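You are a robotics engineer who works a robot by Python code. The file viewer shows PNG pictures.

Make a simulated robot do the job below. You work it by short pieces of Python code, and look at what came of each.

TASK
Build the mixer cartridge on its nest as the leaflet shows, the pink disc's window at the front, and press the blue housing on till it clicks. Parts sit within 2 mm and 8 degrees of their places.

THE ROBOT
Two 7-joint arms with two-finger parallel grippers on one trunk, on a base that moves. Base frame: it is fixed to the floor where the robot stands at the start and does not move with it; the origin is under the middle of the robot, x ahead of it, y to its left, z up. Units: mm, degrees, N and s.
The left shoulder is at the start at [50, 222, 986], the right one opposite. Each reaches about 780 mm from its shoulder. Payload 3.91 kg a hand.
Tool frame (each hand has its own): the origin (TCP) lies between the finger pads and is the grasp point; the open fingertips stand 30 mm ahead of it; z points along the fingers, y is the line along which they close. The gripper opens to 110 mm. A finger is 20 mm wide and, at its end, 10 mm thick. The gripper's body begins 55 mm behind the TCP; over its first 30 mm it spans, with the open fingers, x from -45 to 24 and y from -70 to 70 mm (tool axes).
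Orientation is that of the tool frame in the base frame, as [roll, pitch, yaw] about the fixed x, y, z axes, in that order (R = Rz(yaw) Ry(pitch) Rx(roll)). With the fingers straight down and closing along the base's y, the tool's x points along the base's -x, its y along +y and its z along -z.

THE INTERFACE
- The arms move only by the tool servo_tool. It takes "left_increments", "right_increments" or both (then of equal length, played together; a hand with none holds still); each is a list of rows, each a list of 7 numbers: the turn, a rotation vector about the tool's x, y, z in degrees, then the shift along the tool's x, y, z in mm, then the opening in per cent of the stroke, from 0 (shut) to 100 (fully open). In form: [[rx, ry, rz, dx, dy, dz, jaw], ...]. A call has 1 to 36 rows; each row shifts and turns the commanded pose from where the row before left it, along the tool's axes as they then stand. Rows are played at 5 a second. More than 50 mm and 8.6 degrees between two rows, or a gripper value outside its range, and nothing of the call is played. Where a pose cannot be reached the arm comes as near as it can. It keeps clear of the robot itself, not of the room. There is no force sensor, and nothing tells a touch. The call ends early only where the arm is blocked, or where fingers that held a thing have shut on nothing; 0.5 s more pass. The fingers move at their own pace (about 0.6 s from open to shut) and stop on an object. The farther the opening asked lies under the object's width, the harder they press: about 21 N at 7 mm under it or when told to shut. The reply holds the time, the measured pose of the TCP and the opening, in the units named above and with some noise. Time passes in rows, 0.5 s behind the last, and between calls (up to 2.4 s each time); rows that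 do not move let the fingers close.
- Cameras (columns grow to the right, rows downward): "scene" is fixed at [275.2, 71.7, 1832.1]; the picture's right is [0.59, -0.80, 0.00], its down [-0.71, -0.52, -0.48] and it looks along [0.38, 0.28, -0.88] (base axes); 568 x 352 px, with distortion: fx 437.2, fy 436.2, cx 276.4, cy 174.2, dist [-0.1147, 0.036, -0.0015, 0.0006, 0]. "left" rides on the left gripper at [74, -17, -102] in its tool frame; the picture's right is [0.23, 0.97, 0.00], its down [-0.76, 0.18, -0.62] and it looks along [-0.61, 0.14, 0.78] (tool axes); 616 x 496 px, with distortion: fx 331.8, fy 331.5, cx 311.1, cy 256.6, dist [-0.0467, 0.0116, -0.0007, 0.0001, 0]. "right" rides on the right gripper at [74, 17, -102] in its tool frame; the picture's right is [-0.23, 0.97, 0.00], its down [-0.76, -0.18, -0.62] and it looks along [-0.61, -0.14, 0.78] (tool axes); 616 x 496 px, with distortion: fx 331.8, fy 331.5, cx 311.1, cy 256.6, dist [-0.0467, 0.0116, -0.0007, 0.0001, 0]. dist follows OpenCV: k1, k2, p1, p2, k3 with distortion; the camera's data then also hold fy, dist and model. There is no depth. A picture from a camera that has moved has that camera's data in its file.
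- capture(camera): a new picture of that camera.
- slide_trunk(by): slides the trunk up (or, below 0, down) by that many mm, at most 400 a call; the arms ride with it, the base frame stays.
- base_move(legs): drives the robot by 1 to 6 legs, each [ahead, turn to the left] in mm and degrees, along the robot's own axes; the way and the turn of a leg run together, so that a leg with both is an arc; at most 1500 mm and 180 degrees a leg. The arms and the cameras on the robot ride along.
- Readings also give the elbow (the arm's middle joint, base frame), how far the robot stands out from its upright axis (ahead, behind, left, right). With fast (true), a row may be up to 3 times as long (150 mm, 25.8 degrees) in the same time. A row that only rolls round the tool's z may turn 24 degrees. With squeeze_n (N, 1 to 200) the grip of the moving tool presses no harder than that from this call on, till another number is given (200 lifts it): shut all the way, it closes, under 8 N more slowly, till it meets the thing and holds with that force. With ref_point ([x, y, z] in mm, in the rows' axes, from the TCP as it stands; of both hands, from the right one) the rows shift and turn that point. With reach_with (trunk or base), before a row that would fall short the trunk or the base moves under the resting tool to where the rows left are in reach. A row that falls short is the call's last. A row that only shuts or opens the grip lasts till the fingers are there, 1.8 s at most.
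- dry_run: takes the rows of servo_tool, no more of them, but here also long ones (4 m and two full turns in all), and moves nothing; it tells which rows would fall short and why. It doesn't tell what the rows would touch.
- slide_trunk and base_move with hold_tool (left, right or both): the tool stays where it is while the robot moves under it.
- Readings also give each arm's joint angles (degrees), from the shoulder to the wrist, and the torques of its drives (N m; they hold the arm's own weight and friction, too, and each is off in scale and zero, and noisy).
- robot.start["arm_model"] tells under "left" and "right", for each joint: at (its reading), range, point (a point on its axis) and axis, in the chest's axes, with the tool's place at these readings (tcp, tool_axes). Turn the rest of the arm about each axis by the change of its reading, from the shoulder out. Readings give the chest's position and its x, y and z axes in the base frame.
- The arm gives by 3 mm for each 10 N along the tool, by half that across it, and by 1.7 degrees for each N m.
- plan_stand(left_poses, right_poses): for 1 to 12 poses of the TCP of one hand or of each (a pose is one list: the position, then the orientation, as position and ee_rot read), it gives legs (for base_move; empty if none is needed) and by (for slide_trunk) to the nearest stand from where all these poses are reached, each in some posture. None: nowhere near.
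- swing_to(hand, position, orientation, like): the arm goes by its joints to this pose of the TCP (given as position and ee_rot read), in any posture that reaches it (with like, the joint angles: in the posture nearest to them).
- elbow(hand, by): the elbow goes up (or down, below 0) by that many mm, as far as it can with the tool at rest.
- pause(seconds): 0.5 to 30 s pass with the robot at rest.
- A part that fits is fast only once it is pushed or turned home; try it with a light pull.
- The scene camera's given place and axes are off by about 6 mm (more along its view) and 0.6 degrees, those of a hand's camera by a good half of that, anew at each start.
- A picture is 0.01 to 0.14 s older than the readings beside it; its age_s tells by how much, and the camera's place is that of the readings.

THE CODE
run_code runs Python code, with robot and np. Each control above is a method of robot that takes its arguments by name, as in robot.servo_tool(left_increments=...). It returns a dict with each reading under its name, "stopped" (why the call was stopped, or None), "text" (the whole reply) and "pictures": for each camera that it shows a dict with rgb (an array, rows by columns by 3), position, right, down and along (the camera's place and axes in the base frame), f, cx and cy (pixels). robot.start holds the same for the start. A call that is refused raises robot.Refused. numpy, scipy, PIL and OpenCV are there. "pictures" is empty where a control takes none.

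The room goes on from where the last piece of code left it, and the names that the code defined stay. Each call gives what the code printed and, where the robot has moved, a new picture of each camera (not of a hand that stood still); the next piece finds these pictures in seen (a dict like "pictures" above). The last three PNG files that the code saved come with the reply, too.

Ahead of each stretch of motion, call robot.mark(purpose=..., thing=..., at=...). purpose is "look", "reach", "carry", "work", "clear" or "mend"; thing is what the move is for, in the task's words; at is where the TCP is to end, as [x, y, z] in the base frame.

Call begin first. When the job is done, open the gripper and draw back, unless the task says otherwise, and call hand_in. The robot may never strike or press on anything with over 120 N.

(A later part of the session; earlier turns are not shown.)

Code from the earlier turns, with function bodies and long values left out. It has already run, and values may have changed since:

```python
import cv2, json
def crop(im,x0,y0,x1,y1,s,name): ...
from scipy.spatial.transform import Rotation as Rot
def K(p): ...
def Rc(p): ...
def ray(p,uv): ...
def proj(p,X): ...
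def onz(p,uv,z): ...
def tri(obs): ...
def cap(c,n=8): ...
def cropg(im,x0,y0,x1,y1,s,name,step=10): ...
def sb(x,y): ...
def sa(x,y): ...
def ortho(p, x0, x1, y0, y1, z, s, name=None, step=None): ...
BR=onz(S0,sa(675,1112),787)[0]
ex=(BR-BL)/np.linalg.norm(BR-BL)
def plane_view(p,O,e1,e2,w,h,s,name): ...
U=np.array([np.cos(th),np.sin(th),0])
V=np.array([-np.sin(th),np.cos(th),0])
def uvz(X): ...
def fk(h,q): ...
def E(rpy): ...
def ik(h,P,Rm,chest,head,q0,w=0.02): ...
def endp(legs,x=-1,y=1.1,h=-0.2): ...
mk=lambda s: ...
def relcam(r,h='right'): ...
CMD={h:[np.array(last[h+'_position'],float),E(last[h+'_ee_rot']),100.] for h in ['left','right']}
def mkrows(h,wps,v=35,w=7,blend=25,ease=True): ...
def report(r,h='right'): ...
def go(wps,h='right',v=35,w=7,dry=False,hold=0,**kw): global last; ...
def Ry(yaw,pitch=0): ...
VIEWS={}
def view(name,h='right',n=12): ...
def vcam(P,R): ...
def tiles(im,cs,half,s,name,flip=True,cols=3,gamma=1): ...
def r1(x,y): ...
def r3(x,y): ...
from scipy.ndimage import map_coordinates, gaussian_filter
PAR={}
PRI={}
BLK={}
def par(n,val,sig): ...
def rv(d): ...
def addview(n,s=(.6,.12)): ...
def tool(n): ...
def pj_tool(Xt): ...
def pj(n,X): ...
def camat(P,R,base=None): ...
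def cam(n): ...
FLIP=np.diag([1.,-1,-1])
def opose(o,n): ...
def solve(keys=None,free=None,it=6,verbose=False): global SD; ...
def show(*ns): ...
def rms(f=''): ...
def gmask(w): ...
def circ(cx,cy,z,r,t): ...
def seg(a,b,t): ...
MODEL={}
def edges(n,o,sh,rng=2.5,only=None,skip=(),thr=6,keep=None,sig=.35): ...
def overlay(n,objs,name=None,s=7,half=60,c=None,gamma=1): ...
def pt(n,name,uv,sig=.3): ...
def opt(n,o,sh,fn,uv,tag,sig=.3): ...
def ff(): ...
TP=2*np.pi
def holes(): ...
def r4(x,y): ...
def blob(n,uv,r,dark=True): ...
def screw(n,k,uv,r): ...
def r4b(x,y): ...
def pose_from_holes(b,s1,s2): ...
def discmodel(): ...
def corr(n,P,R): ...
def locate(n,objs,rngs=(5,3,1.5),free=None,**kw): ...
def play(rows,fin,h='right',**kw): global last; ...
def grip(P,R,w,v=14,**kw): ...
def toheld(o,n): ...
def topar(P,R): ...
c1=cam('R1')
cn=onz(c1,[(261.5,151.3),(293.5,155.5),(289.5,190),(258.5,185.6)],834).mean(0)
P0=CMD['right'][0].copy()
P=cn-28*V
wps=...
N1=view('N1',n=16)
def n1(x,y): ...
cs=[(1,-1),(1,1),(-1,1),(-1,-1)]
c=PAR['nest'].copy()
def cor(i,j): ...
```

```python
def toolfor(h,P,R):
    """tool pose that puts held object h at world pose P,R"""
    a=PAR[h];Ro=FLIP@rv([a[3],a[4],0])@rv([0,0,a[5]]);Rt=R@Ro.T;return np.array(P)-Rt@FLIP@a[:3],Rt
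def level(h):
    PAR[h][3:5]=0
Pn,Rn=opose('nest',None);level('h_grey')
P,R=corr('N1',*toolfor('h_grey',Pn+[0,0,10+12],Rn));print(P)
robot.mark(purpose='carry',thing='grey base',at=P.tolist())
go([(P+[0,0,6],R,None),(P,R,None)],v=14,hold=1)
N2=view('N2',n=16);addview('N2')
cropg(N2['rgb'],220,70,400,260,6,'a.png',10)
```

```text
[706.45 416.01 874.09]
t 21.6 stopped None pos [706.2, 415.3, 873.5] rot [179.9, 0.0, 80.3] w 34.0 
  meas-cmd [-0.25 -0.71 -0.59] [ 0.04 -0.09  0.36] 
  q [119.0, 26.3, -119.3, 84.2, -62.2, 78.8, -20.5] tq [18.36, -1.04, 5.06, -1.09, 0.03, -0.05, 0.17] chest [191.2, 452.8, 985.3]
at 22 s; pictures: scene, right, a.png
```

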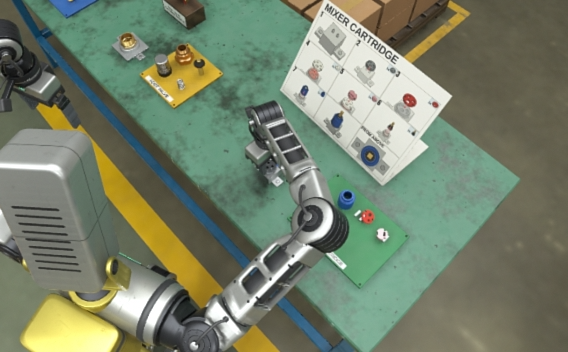

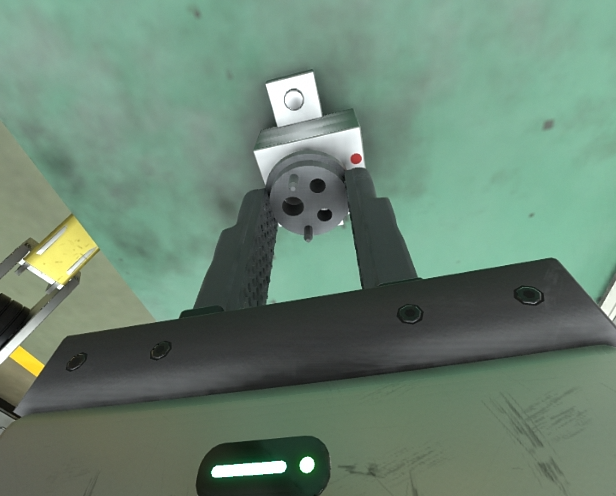

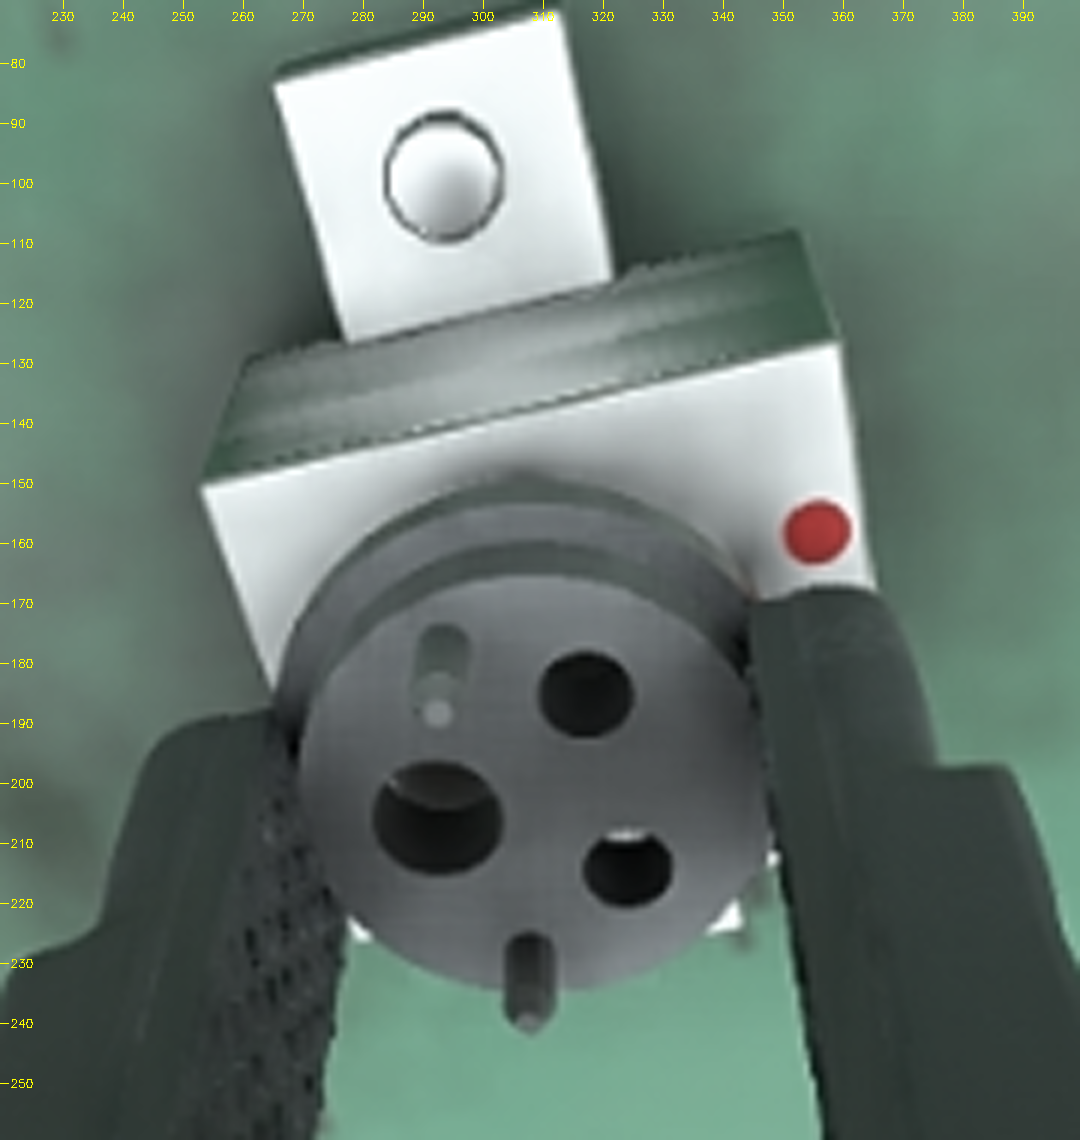

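```python
par('zb',[799],5)
def patch(n,c,h=10,s=.5,z=None):
    a=np.arange(-h,h+1e-6,s);A,B=np.meshgrid(a,a,indexing='ij')
    u=pj(n,np.c_[c[0]+A.ravel(),c[1]+B.ravel(),np.full(A.size,PAR['zb'][0] if z is None else z)]).reshape(A.shape+(2,)).astype(np.float32)
    v=VIEWS[n]
    if 'lg' not in v: v['lg']=np.log(v['rgb'][...,1]+5).astype(np.float32)
    if 'm' not in v:
        m=gmask(v['meas'][2])
        def box(o,lo,hi):
            P,R=opose(o,n);pts=np.array([[x,y,z] for x in(lo[0],hi[0]) for y in(lo[1],hi[1]) for z in(lo[2],hi[2])])@R.T+P
            uu=pj(n,pts)
            if np.abs(uu).max()<3000: cv2.fillConvexPoly(m,cv2.convexHull(np.round(uu).astype(np.int32)),0)
        box('nest',(-30,-46,-32),(24,46,-20));box('nest',(-30,-24,-32),(24,24,v.get('stack',15)));box('tray',(-98,-128,-9),(98,128,10))
        cv2.circle(m,(306,185),55,0,-1)
        v['m']=m
    ok=cv2.remap(v['m'],u[...,0],u[...,1],cv2.INTER_NEAREST).min()>0
    g=cv2.remap(v['lg'],u[...,0],u[...,1],cv2.INTER_CUBIC)
    return gaussian_filter(g,.8/s)-gaussian_filter(g,3/s),ok
LM={}
def newlandmarks(n,N=40):
    c0=tool(n)[0][:2];g,_=patch(n,c0,230,1.)
    from scipy.ndimage import minimum_filter
    ii=np.argwhere((g==minimum_filter(g,15))&(g<-.025));ii=ii[np.argsort(g[ii[:,0],ii[:,1]])];k=0
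    for i in ii:
        c=c0+i-230
        if c@U[:2]<475 or (np.r_[c,0]-BR)@np.cross([0,0,1],ex)>-35: continue
        if any(np.linalg.norm(PAR[l]-c)<8 for l in LM): continue
        if not patch(n,c,11)[1]: continue
        l='L%d'%len(LM);par(l,c,20);LM[l]=(n,pj(n,np.r_[c,PAR['zb']])[0]);lmobs(n,l,LM[l][1]);k+=1
        if k>=N: break
    return k
def lmobs(n,l,uv): BLK['l:%s:%s'%(n,l)]=(['he','v'+n,l,'zb'],lambda:pj(n,np.r_[PAR[l],PAR['zb']])[0]-uv,.2,.4)
def matchlm(n):
    k=0
    for l,(n0,u0) in LM.items():
        if n0==n: continue
        BLK.pop('l:%s:%s'%(n,l),None)
        c=onz(cam(n0),u0,PAR['zb'][0])[0][:2];b,ok=patch(n,c,11)
        if not ok: continue
        a=patch(n0,c,11)[0][10:-10,10:-10];M=cv2.matchTemplate(b,a,cv2.TM_CCOEFF_NORMED);i,j=np.unravel_index(M.argmax(),M.shape)
        if M[i,j]<.88 or min(i,j)<1 or max(i,j)>19: continue
        q=lambda a,b,c:(a-c)/(2*(a-2*b+c))
        d=np.array([i-10+q(*M[i-1:i+2,j]),j-10+q(*M[i,j-1:j+2])])*.5
        lmobs(n,l,pj(n,np.r_[c+d,PAR['zb']])[0]);k+=1
    return k
def outside(c,r): return lambda nm,Xo,u: np.hypot(u[:,0]-c[0],u[:,1]-c[1])>r
NS=dict(skip=['ear1','pin1','pin-1','t1','dot1'],thr=15,keep=outside((308,192),47))
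locate('N2',[('nest','N')],**NS)
print(newlandmarks('N1'),matchlm('N2'),matchlm('R1'));solve();print(newlandmarks('N2'),matchlm('N2'),matchlm('N1'),matchlm('R1'))
print(newlandmarks('R4'),[matchlm(n) for n in ['R1','R3','R5','R6']])
for k in ['q:N1:nest:e1','q:N1:nest:e2','q:N1:nest:b1']: BLK.pop(k)
edges('N2','h_grey','G',1.5);solve()
for rng in (2,1.5):
    edges('N2','nest','N',rng,**NS);edges('N1','nest','N',rng,skip=['ear1','pin1'],thr=15);solve()
show('he','bias','zb','vR1','vN1','vN2','nest','N','tray','h_grey','G');rms(':N2')
def rel(h,n,o='nest'):
    P,R=opose(h,n);Pn,Rn=opose(o,n);return topar(Rn.T@(P-Pn),Rn.T@R)
print('rel',rel('h_grey','N2'),tool('N2')[0]-CMD['right'][0])
overlay('N2',[('nest','N'),('h_grey','G')],'a.png',s=5,half=100,c=(305,160));
```

```text
20 15 16
14 15 8 28
20 [28, 3, 9, 9]
he [-1.87  0.78 -2.74  0.14 -0.32 -0.14] +- [0.29 0.2  0.5  0.06 0.07 0.06]
bias [0.1] +- [0.02]
zb [799.46] +- [0.62]
vR1 [ 0.25  0.01  0.24 -0.03 -0.02 -0.04] +- [0.47 0.44 0.44 0.07 0.08 0.05]
vN1 [ 0.   -0.03  0.05  0.08  0.05  0.01] +- [0.33 0.31 0.27 0.08 0.07 0.05]
vN2 [-0.19  0.02 -0.38  0.03  0.04  0.14] +- [0.34 0.33 0.28 0.08 0.07 0.05]
nest [706.39 415.99 828.64  -0.     0.   169.93] +- [0.33 0.32 0.62 0.02 0.02 0.08]
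N [21.6  21.39 28.06 11.63 43.47 24.32 24.05  7.49  2.61  5.5   7.51  7.71
  1.78 27.59  0.06] +- [0.09 0.04 2.18 0.04 0.09 0.29 0.08 0.04 0.03 0.01 0.04 0.28 0.05 0.08
 0.08]
tray [702.19 163.37 807.84  -0.    -0.   -10.07] +- [0.29 0.39 0.64 0.02 0.02 0.07]
h_grey [  0.32  -0.09 -25.09  -0.05  -0.45  89.88] +- [0.27 0.08 0.57 0.17 0.16 0.13]
G [17.66  7.46  4.93  5.5   7.51  3.44 20.44  5.95 10.06  3.49 13.19  8.9 ] +- [0.04 0.03 0.02 0.02 0.02 0.02 0.05 0.06 0.09 0.14 0.14 0.32]
{'e:N2:nest:N': (143, 0.14), 'l:N2:L20': (2, 0.12), 'l:N2:L21': (2, 0.11), 'l:N2:L22': (2, 0.0), 'l:N2:L23': (2, 0.28), 'l:N2:L24': (2, 0.02), 'l:N2:L25': (2, 0.08), 'l:N2:L26': (2, 0.07), 'l:N2:L27': (2, 0.13), 'l:N2:L28': (2, 0.16), 'l:N2:L29': (2, 0.1), 'l:N2:L30': (2, 0.12), 'l:N2:L31': (2, 0.07), 'l:N2:L32': (2, 0.04), 'l:N2:L33': (2, 0.03), 'l:N2:L0': (2, 0.1), 'l:N2:L1': (2, 0.1), 'l:N2:L2': (2, 0.07), 'l:N2:L4': (2, 0.33), 'l:N2:L6': (2, 0.52), 'l:N2:L7': (2, 0.08), 'l:N2:L8': (2, 0.85), 'l:N2:L9': (2, 0.08), 'l:N2:L11': (2, 0.19), 'l:N2:L12': (2, 0.23), 'l:N2:L15': (2, 0.43), 'l:N2:L16': (2, 0.23), 'l:N2:L17': (2, 0.22), 'l:N2:L18': (2, 0.1), 'l:N2:L19': (2, 0.25), 'e:N2:h_grey:G': (221, 0.12)}
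rel [ 0.1   0.04 19.69 -0.45  0.07  0.21] [-0.31 -0.34 -0.68]
at 22 s; pictures: a.png
```

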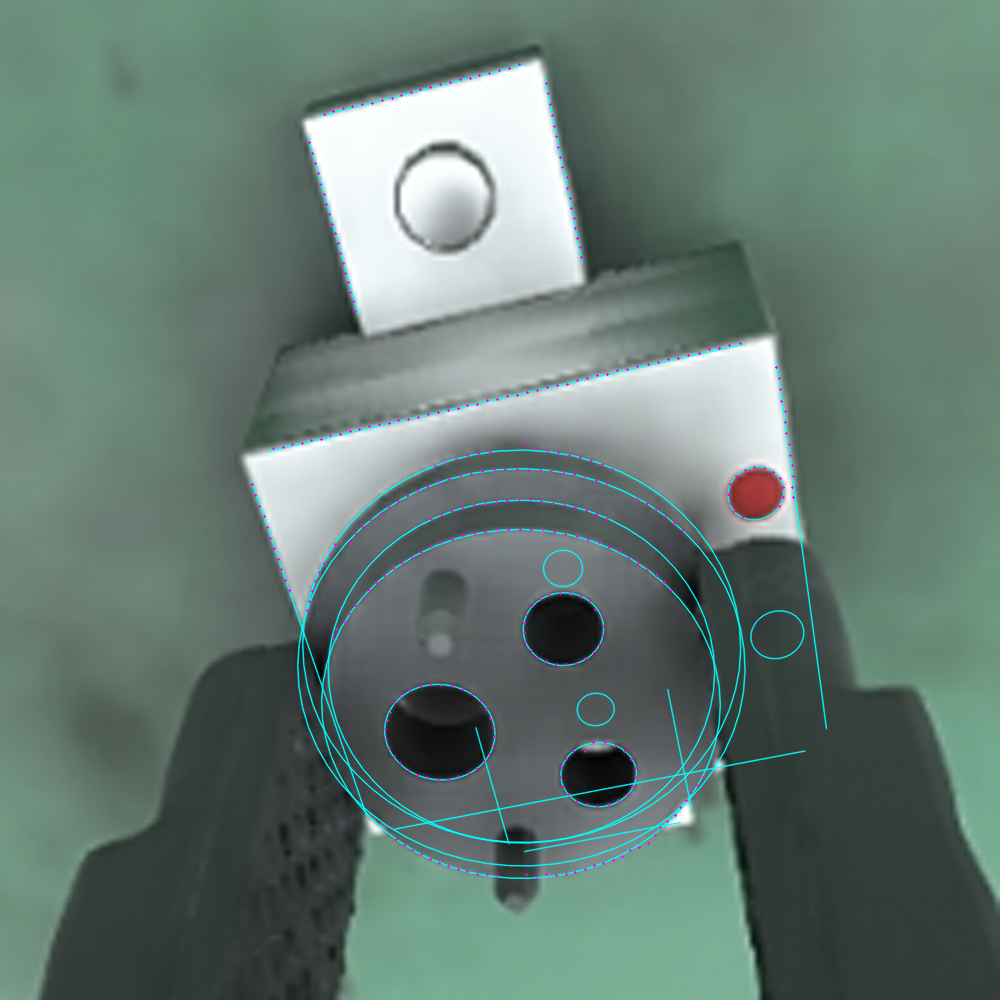

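```python
def rms(f=''):
    print({k:(len(BLK[k][1]()),round(float(np.median(np.abs(BLK[k][1]()))*1.48),2)) for k in BLK if f in k and k[0]!='l'},'lm',len([k for k in BLK if f in k and k[0]=='l']))
def atnest(n,stack=15,ns=None):
    view(n,n=16);addview(n);VIEWS[n]['stack']=stack
    for i in range(2):
        if matchlm(n): solve([k for k in BLK if ':%s:'%n in k],free=['v'+n])
    locate(n,[('nest','N')],rngs=(3,1.5),**(ns or NS));print('tool-cmd',tool(n)[0]-CMD['right'][0])
def refit(n,h0,h,sh,sig=(2,2,2,3,3,3),rngs=(4,2.5,1.5),**kw):
    par(h,PAR[h0] if isinstance(h0,str) else h0,sig);locate(n,[(h,sh)],rngs=rngs,free=[h],**kw);show(h)
P=CMD['right'][0]+[0,0,-10.7]
robot.mark(purpose='carry',thing='grey base',at=P.tolist())
go([(P,None,None)],v=3.5)
atnest('N3');refit('N3','h_grey','h_grey3','G');print('rel',rel('h_grey3','N3'));rms(':N3')
overlay('N3',[('nest','N'),('h_grey3','G')],'a.png',s=5,half=100,c=(305,160));
```

```text
t 22.7 stopped None pos [707.3, 415.8, 866.2] rot [-179.9, -0.2, 79.8] w 34.0 
  meas-cmd [ 0.85 -0.21  2.81] [ 0.27  0.07 -0.14] 
  q [118.1, 26.4, -119.5, 84.4, -62.9, 77.8, -19.9] tq [17.01, -1.4, 4.31, -0.91, -0.19, 0.22, 0.24] chest [191.1, 452.8, 985.3]
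tool-cmd [ 0.22 -0.27  1.7 ]
h_grey3 [  0.29  -0.08 -25.13  -0.13  -0.12  89.99] +- [0.07 0.03 0.15 0.27 0.2  0.2 ]
rel [-0.37 -0.17 11.32 -0.29  0.07 -0.15]
{'e:N3:nest:N': (121, 0.13), 'e:N3:h_grey3:G': (227, 0.12)} lm 26
at 23 s; pictures: scene, right, a.png
```

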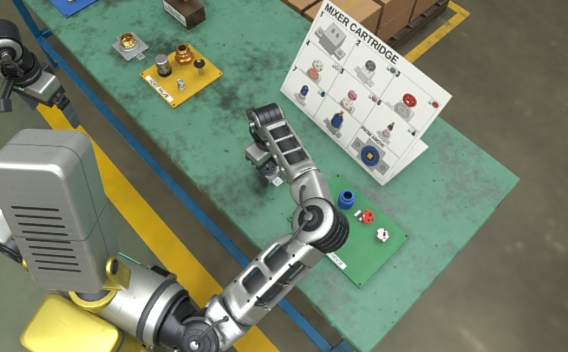

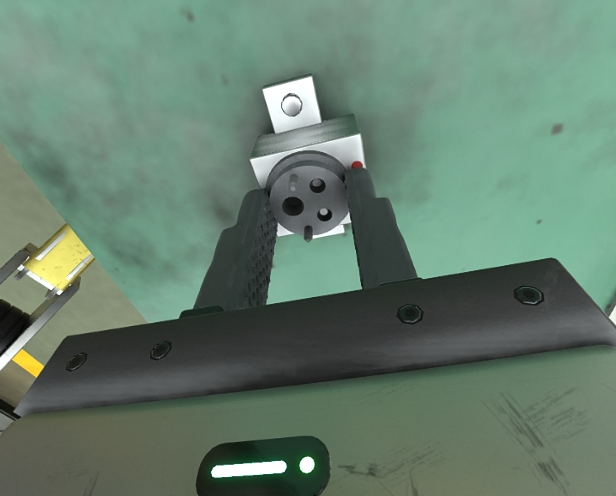

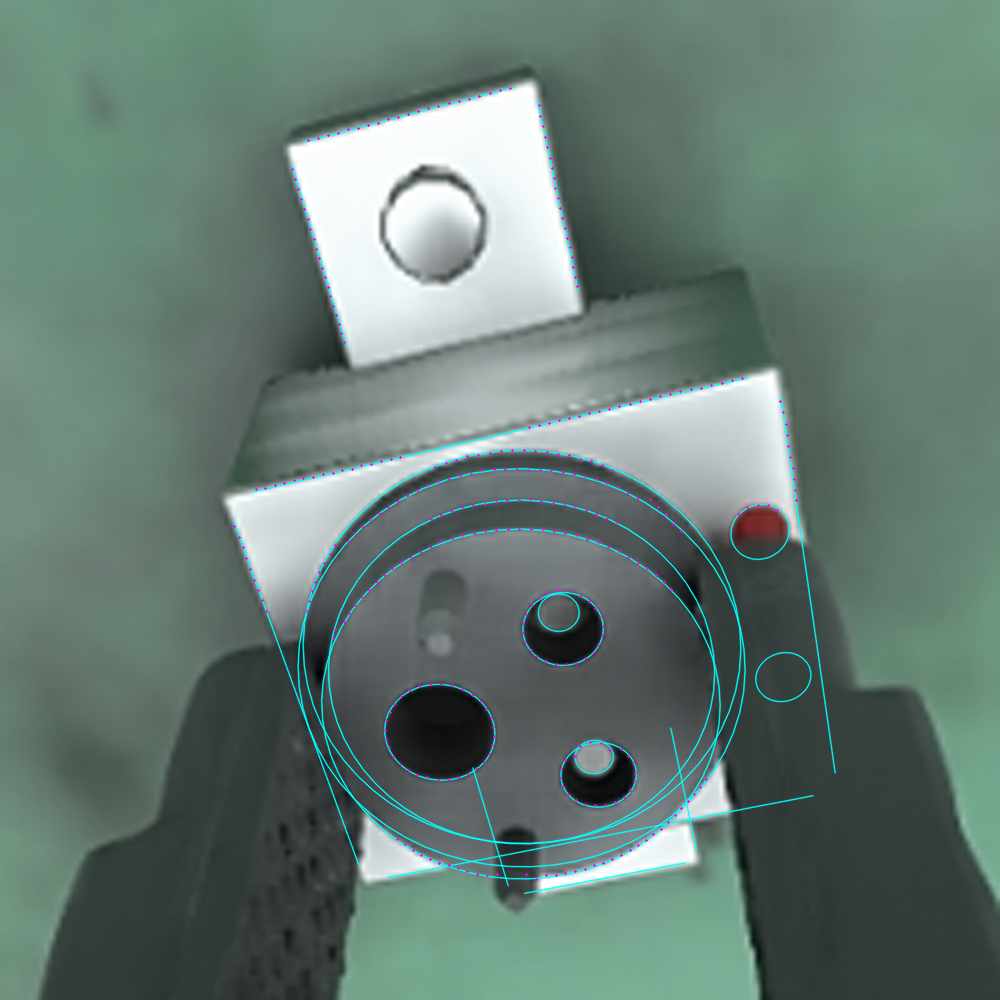

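```python
del BLK['e:N3:h_grey3:G'];edges('N3','h_grey','G',1.5)
edges('N3','nest','N',1.5,skip=['dot1'],thr=15,keep=lambda nm,Xo,u:(np.hypot(u[:,0]-308,u[:,1]-192)>47)|nm.startswith('pin'))
solve();show('he','bias','zb','nest','N','h_grey','G');print(rel('h_grey','N3'),rel('h_grey','N2'))
tiles(VIEWS['N3']['rgb'],[(308,190)],55,9,'a.png',flip=False,cols=1,gamma=.7)
```

```text
he [-1.99  0.78 -2.74  0.13 -0.28 -0.14] +- [0.27 0.19 0.5  0.05 0.07 0.06]
bias [0.08] +- [0.02]
zb [799.31] +- [0.59]
nest [706.41 416.01 828.57  -0.01   0.   169.91] +- [0.29 0.3  0.58 0.02 0.02 0.07]
N [21.6  21.4  28.06 11.62 43.5  24.09 24.05  7.49  2.6   5.5   7.53  7.93
  1.78 27.6   0.05] +- [0.07 0.04 2.18 0.03 0.08 0.15 0.06 0.04 0.03 0.01 0.03 0.11 0.03 0.06
 0.06]
h_grey [  0.28  -0.09 -25.16  -0.08  -0.45  89.9 ] +- [0.26 0.08 0.56 0.15 0.15 0.12]
G [17.67  7.46  4.92  5.49  7.51  3.43 20.45  5.92  9.99  3.49 13.19  8.91] +- [0.04 0.03 0.02 0.02 0.02 0.01 0.05 0.05 0.08 0.14 0.14 0.32]
[-0.38 -0.17 11.3  -0.62  0.02 -0.21] [ 0.1   0.06 19.64 -0.44  0.11  0.25]
at 23 s; pictures: a.png
```

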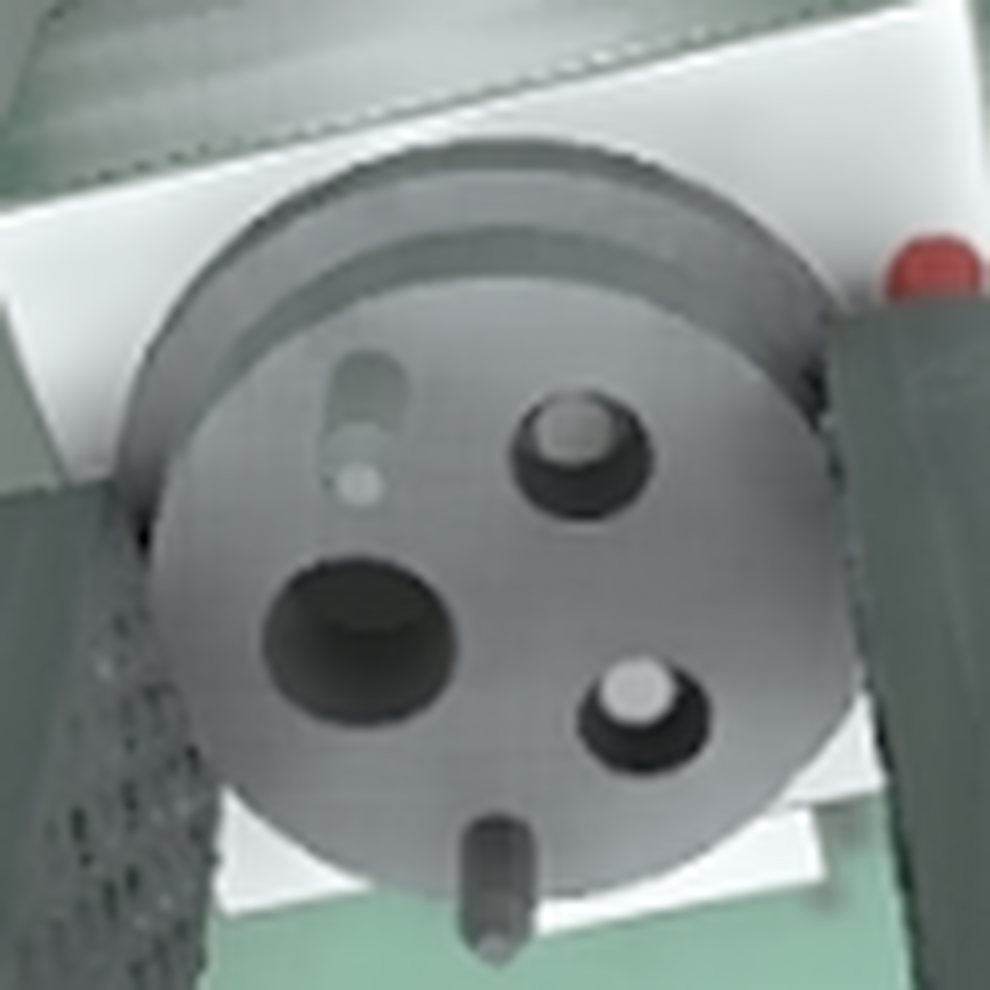

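```python
P=CMD['right'][0]+[0,0,-1.4]
robot.mark(purpose='carry',thing='grey base',at=P.tolist())
rows,fin=mkrows('right',[(P,None,None)]);rows+=[[0,0,0,0,0,0,0],[0,0,0,0,0,0,46/1.1]];fin[2]=46/1.1
play(rows,fin)
atnest('N4');refit('N4',topar(*opose('h_grey','N3')),'greyN','G');print('rel',rel('greyN','N4'));rms(':N4')
overlay('N4',[('nest','N'),('greyN','G')],'a.png',s=5,half=100,c=(305,160));
```

```text
t 23.6 stopped None pos [706.6, 415.3, 861.4] rot [-179.8, -0.2, 79.8] w 46.2 
  meas-cmd [ 0.15 -0.71 -0.59] [ 0.29  0.17 -0.14] 
  q [117.8, 26.4, -119.7, 84.6, -63.1, 77.4, -19.7] tq [19.2, -0.91, 5.22, -0.82, -0.02, -0.11, 0.19] chest [191.3, 452.7, 985.1]
tool-cmd [ 0.25 -0.43 -0.41]
greyN [706.76 416.09 839.83   0.33  -0.1  169.86] +- [0.03 0.05 0.11 0.18 0.21 0.19]
rel [-0.34 -0.13 11.26 -0.35  0.04 -0.05]
{'e:N4:nest:N': (132, 0.12), 'e:N4:greyN:G': (292, 0.12)} lm 22
at 24 s; pictures: scene, right, a.png
```

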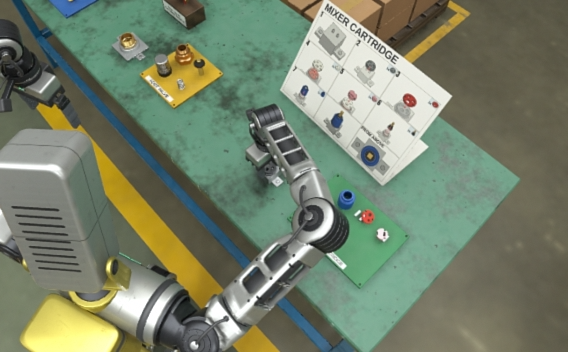

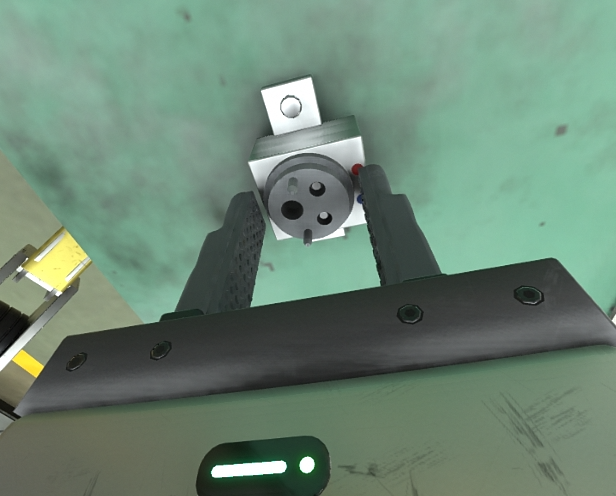

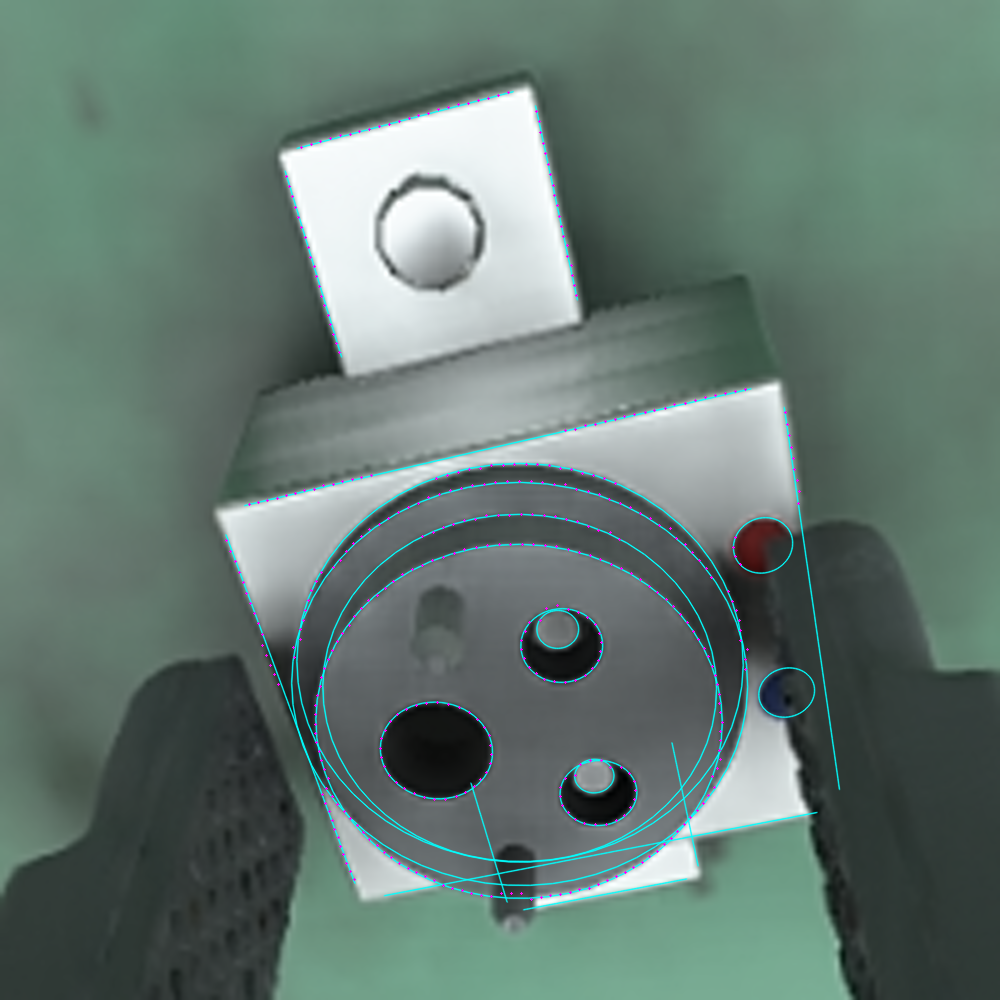

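```python
for k in ['e:N1:nest:N','e:R1:nest:N']: BLK[k]=BLK[k][:2]+(1.2,.6)
BLK['seat']=(['nest','greyN'],lambda:np.r_[PAR['greyN'][2]-PAR['nest'][2]-10,PAR['greyN'][3:5]],.05,100)
PRI['greyN'][1][:]=10
for sh in 'GD':
    for i,v in [(1,7.5),(3,5.5),(4,7.5)]: PRI[sh][0][i]=v;PRI[sh][1][i]=.015
solve();show('he','bias','zb','tray','nest','N','h_grey','G','greyN','red','D');print(rel('h_grey','N3'),rel('greyN','N4'))
Pr,Rr=opose('red',None);nr=Rr[:,2];print('normal',nr,'lowest',min((circ(0,0,-PAR['D'][6],PAR['D'][0],np.linspace(0,TP,200))@Rr.T+Pr)[:,2]))
print('rail corners',onz(cam('R4'),[r4b(708,277),r4b(764,238),r4b(870,163),r4b(928,121),r4b(1027,269),r4b(972,308)],PAR['rail'][2]))
ty=np.cross(nr,[0,0,1]);ty/=np.linalg.norm(ty);ty*=np.sign(ty[0]);tz=-nr;Rg=np.c_[np.cross(ty,tz),ty,tz]
Pg=Pr+nr*(30-3.9);print(Pg,Rot.from_matrix(Rg).as_euler('xyz',degrees=True))
print('tips',np.array([[x,y,30] for x in(-10,10) for y in(-33,-23,-17,17,33)])@Rg.T+Pg)
P0=CMD['right'][0]
wps=[(P0+[0,0,30],None,None),(P0+[5,-35,55],Ry(82),None),(Pg+nr*70+[0,35,12],Rg,None),(Pg+nr*45,Rg,None),(Pg+nr*6,Rg,None)]
go(wps,dry=True)
```

```text
he [-1.94  0.77 -2.65  0.13 -0.31 -0.13] +- [0.27 0.19 0.49 0.05 0.07 0.06]
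bias [0.06] +- [0.02]
zb [799.37] +- [0.56]
tray [702.23 163.37 807.87   0.    -0.   -10.06] +- [0.27 0.36 0.59 0.02 0.02 0.06]
nest [706.43 416.26 829.23  -0.     0.   169.93] +- [0.26 0.29 0.56 0.02 0.02 0.08]
N [21.45 21.36 28.44 11.56 43.29 23.97 23.96  7.45  2.59  5.5   7.51  7.8
  1.78 27.51  0.01] +- [0.07 0.04 2.24 0.03 0.06 0.17 0.07 0.07 0.04 0.01 0.04 0.13 0.04 0.06
 0.06]
h_grey [  0.09  -0.04 -25.52  -0.1   -0.35  89.9 ] +- [0.23 0.07 0.51 0.14 0.14 0.12]
G [17.71  7.49  4.93  5.5   7.51  3.43 20.5   5.93  9.96  3.5  13.21  8.92] +- [0.02 0.01 0.01 0.01 0.01 0.01 0.03 0.04 0.07 0.14 0.14 0.32]
greyN [706.55 415.79 839.25   0.01  -0.   169.88] +- [0.26 0.29 0.56 0.05 0.05 0.2 ]
red [751.69 136.98 817.07  21.31   0.36 -10.01] +- [0.31 0.32 0.61 0.14 0.15 0.17]
D [17.32  7.5   4.88  5.5   7.5   3.39  4.05  1.26  5.87 10.85] +- [0.03 0.01 0.04 0.01 0.01 0.02 0.04 0.07 0.09 0.06]
[-0.28  0.33 10.23 -0.5   0.05 -0.22] [-0.2   0.44 10.02 -0.01  0.   -0.05]
normal [ 0.01 -0.36  0.93] lowest 806.9980305123219
rail corners [[731.57 146.95 815.03]
 [732.65 152.48 815.03]
 [734.53 162.67 815.03]
 [735.46 168.11 815.03]
 [755.02 164.73 815.03]
 [754.28 159.3  815.03]]
[751.85 127.49 841.38] [-180.    -21.31   90.96]
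tips [[718.82 128.53 809.8 ]
 [728.82 128.69 809.8 ]
 [734.82 128.79 809.8 ]
 [768.82 129.36 809.8 ]
 [784.82 129.63 809.8 ]
 [718.51 147.16 817.07]
 [728.51 147.32 817.07]
 [734.51 147.42 817.07]
 [768.51 147.99 817.07]
 [784.5  148.26 817.07]]
13 every row is in reach
at 24 s; pictures: scene
```

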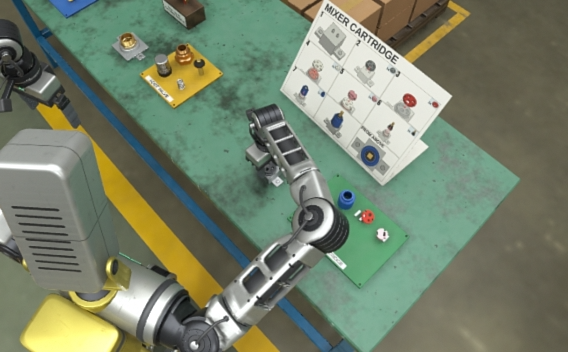

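```python
robot.mark(purpose='reach',thing='red seal',at=(Pg+nr*6).tolist())
go(wps,v=30)
A1=view('A1',n=16);addview('A1')
locate('A1',[('red','D')],rngs=(6,3,1.5))
print(matchlm('A1'));rms(':A1');print(tool('A1')[0]-CMD['right'][0])
overlay('A1',[('red','D')],'a.png',s=6,half=85);
```

```text
t 27.1 stopped None pos [750.0, 125.0, 847.3] rot [-180.0, -21.1, 90.9] w 46.2 
  meas-cmd [-1.88 -0.31  0.33] [-0.21 -0.   -0.06] 
  q [112.5, 65.3, -116.8, 68.9, -58.4, 83.7, -79.9] tq [14.24, -5.5, 5.75, 0.6, 0.33, -0.2, 0.18] chest [191.5, 452.1, 987.1]
0
{'e:A1:red:D': (197, 0.15)} lm 0
[-0.35 -0.26 -0.24]
at 27 s; pictures: scene, right, a.png
```

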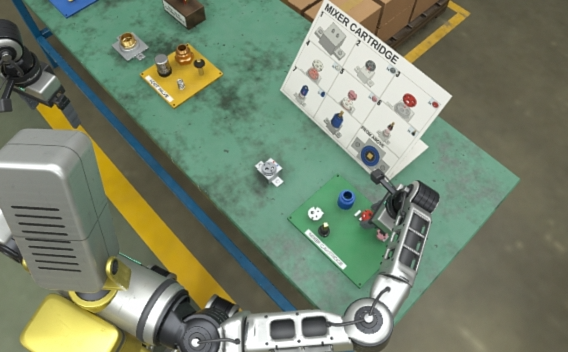

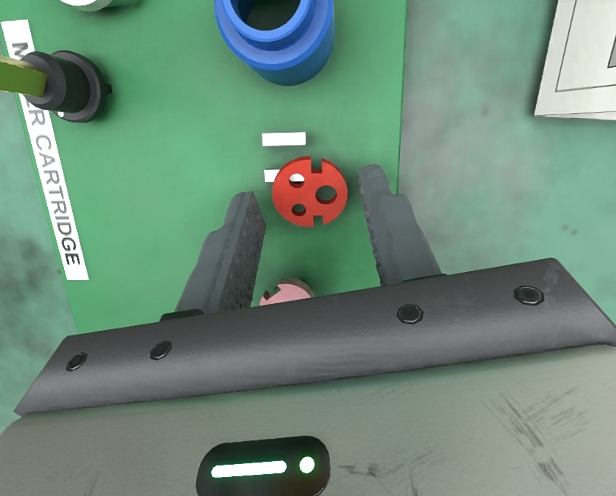

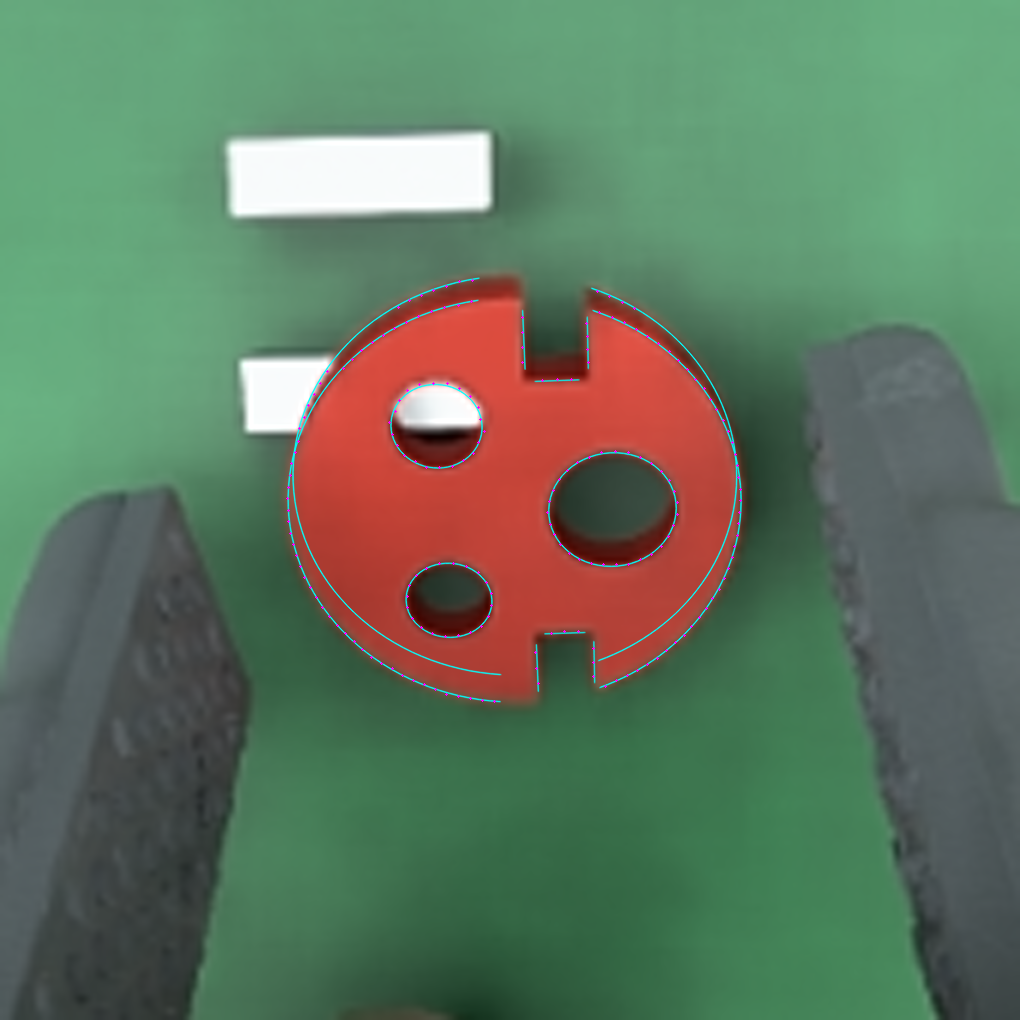

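```python
for rng in (3,1.5): edges('A1','tray','T',rng);edges('A1','red','D',rng);solve()
show('he','bias','vA1','red','D','h_grey');print(toheld('red','A1'),tool('A1')[0]-CMD['right'][0]);rms(':A1')
tiles(A1['rgb'],[(62,88)],60,8,'a.png',flip=False,cols=1,gamma=.6)
```

```text
he [-1.81  0.79 -2.73  0.13 -0.34 -0.12] +- [0.26 0.17 0.48 0.05 0.06 0.06]
bias [0.08] +- [0.02]
vA1 [ 0.38  0.01 -0.07 -0.06 -0.04 -0.02] +- [0.28 0.28 0.28 0.07 0.08 0.05]
red [751.49 137.06 817.5   21.32   0.4  -10.01] +- [0.26 0.28 0.54 0.12 0.13 0.12]
D [17.32  7.5   4.92  5.5   7.5   3.42  4.05  1.19  5.86 10.83] +- [0.03 0.01 0.03 0.01 0.01 0.02 0.04 0.05 0.05 0.05]
h_grey [  0.17  -0.06 -25.36  -0.1   -0.32  89.89] +- [0.22 0.07 0.49 0.14 0.14 0.11]
[   0.43   -0.34  -31.86    0.09   -0.17 -100.94] [-0.56 -0.14  0.09]
{'e:A1:red:D': (198, 0.12), 'e:A1:tray:T': (218, 0.11)} lm 0
at 27 s; pictures: a.png
```

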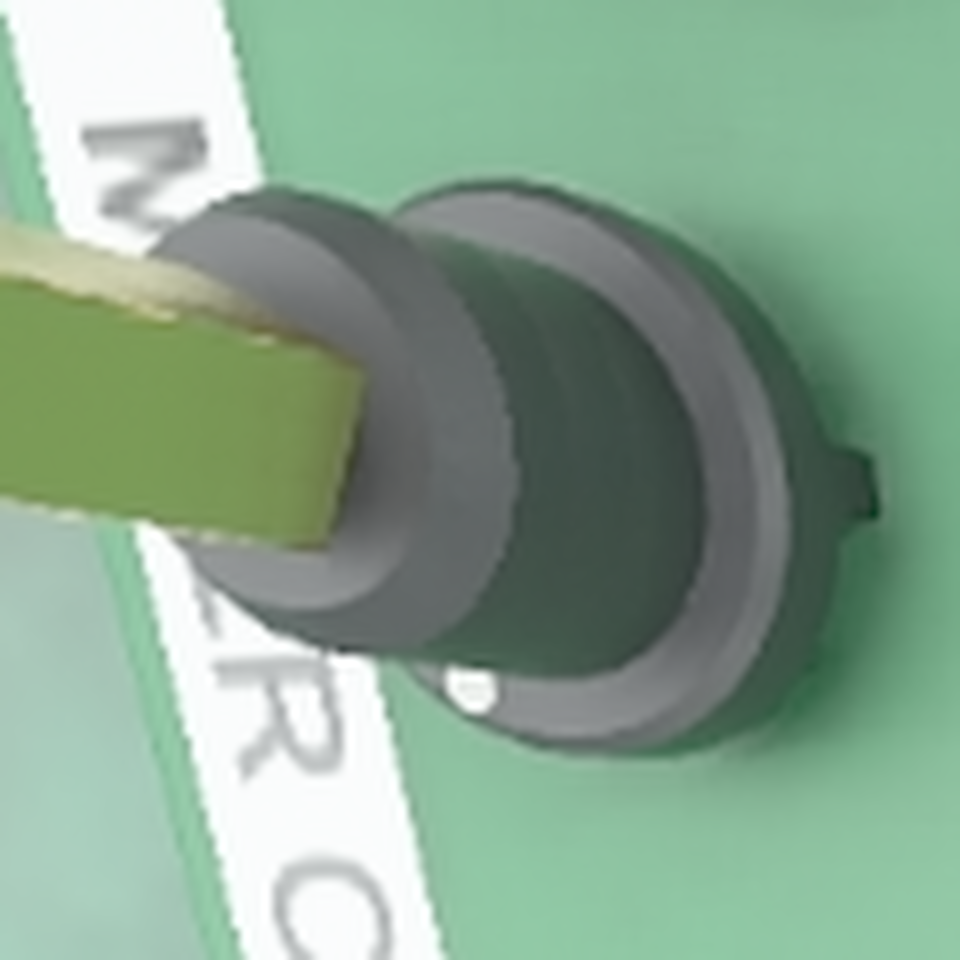

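```python
def shift_for(hp,target):
    return CMD['right'][0]+CMD['right'][1]@FLIP@(hp[:3]-np.array(target))
P=shift_for(toheld('red','A1'),[0,0,-25.9])
robot.mark(purpose='reach',thing='red seal',at=P.tolist())
grip(P,None,0,v=4,squeeze_n=14)
A2=view('A2',n=16);addview('A2');locate('A2',[('tray','T')],rngs=(3,1.5))
refit('A2',toheld('red','A2'),'h_red','D');print(toheld('red','A2'));rms(':A2')
overlay('A2',[('h_red','D')],'a.png',s=7,half=65);
```

```text
t 28.5 stopped None pos [752.5, 127.4, 840.5] rot [-180.0, -21.1, 90.9] w 33.4 
  meas-cmd [ 0.32 -0.48 -1.07] [-0.21 -0.   -0.06] 
  q [111.7, 65.1, -116.7, 69.3, -58.4, 82.8, -79.7] tq [14.74, -5.45, 5.56, 0.31, 0.39, 0.01, 0.16] chest [191.5, 452.1, 987.0]
h_red [  -0.27    0.15  -25.11   -1.51    0.74 -100.9 ] +- [0.16 0.04 0.29 0.27 0.36 0.13]
[  -0.08    0.17  -25.41    0.15   -0.14 -100.95]
{'e:A2:tray:T': (211, 0.12), 'e:A2:h_red:D': (163, 0.1)} lm 0
at 29 s; pictures: scene, right, a.png
```

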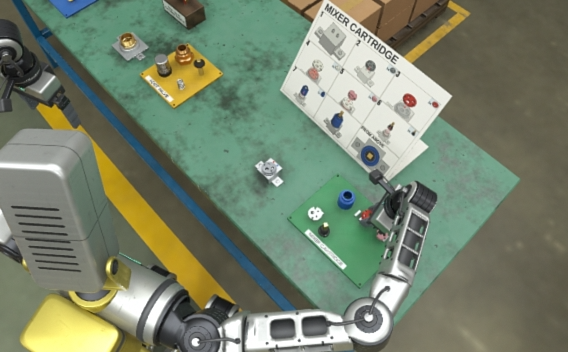

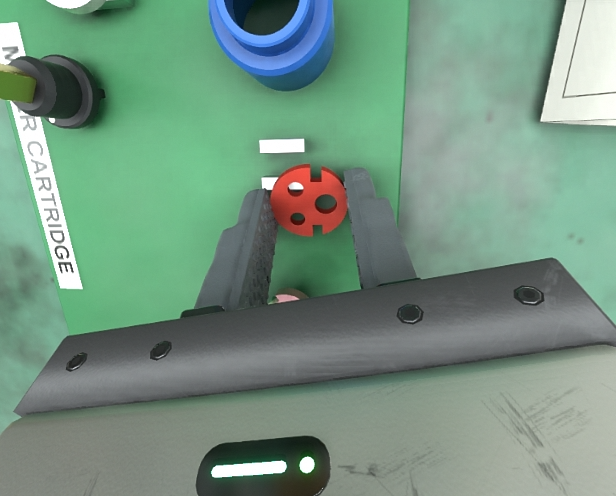

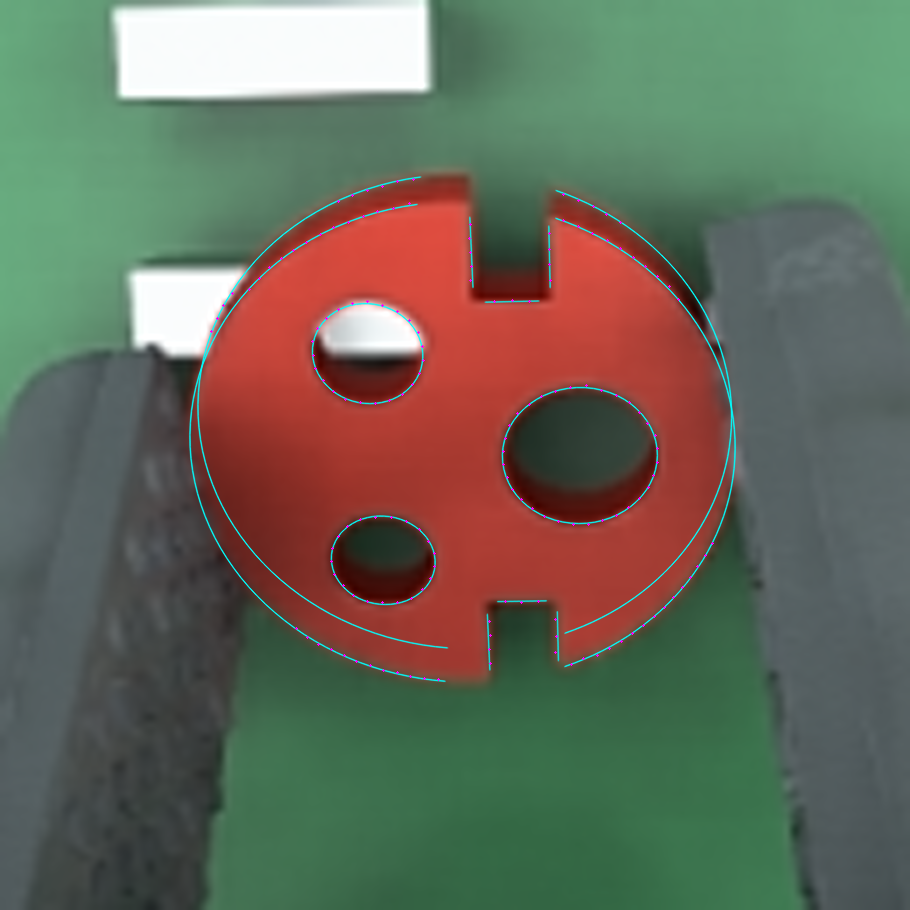

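```python
PAR['h_red'][:]=toheld('red','A2');level('h_red')
Pgn,Rgn=opose('greyN',None)
P,R=toolfor('h_red',Pgn+[0,0,17],Rgn);print(P,Rot.from_matrix(R).as_euler('xyz',degrees=True))
P0,Rg=CMD['right'][:2]
wps=[(P0+nr*25,None,None),(P0+[0,-5,70],E([12,0,0])@Ry(75),None),([745,190,925],Ry(35),None),([725,330,925],Ry(-35),None),(P+[2,-8,30],Ry(-78),None),(P+[0,0,12],R,None),(P,R,None)]
go(wps,dry=True,v=25,w=8.3)
```

```text
[706.4  415.76 881.73] [-180.      0.01  -89.18]
25 every row is in reach
at 29 s; pictures: scene
```

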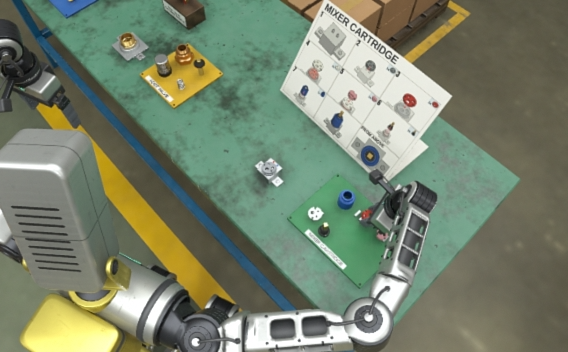

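```python
robot.mark(purpose='carry',thing='red seal',at=P.tolist())
go(wps,v=25,w=8.3,hold=1)
NS2=dict(skip=['ear-1','pin1','pin-1','t3','dot-1'],thr=15,keep=outside((308,188),47))
atnest('B1',25,NS2);refit('B1','h_red','h_red1','D');print('rel',rel('h_red1','B1','greyN'));rms(':B1')
overlay('B1',[('nest','N'),('greyN','G'),('h_red1','D')],'a.png',s=6,half=90,c=(305,160));
```

```text
t 34.1 stopped None pos [706.7, 414.4, 883.4] rot [-179.8, 0.0, -89.1] w 33.5 
  meas-cmd [ 0.3  -1.36  1.67] [-0.   -0.2   0.08] 
  q [124.6, 23.7, -126.9, 83.8, -55.4, 75.2, 145.7] tq [17.37, -0.71, 4.79, -1.84, -0.05, 0.05, 0.12] chest [191.5, 452.1, 986.8]
tool-cmd [ 0.14 -0.94  0.94]
h_red1 [  -0.04    0.16  -24.81   -1.48   -0.01 -100.89] +- [0.16 0.04 0.29 0.27 0.35 0.14]
rel [-0.39  0.99 18.54  0.38 -1.23  0.18]
{'e:B1:nest:N': (140, 0.41), 'e:B1:h_red1:D': (157, 0.14)} lm 20
at 34 s; pictures: scene, right, a.png
```

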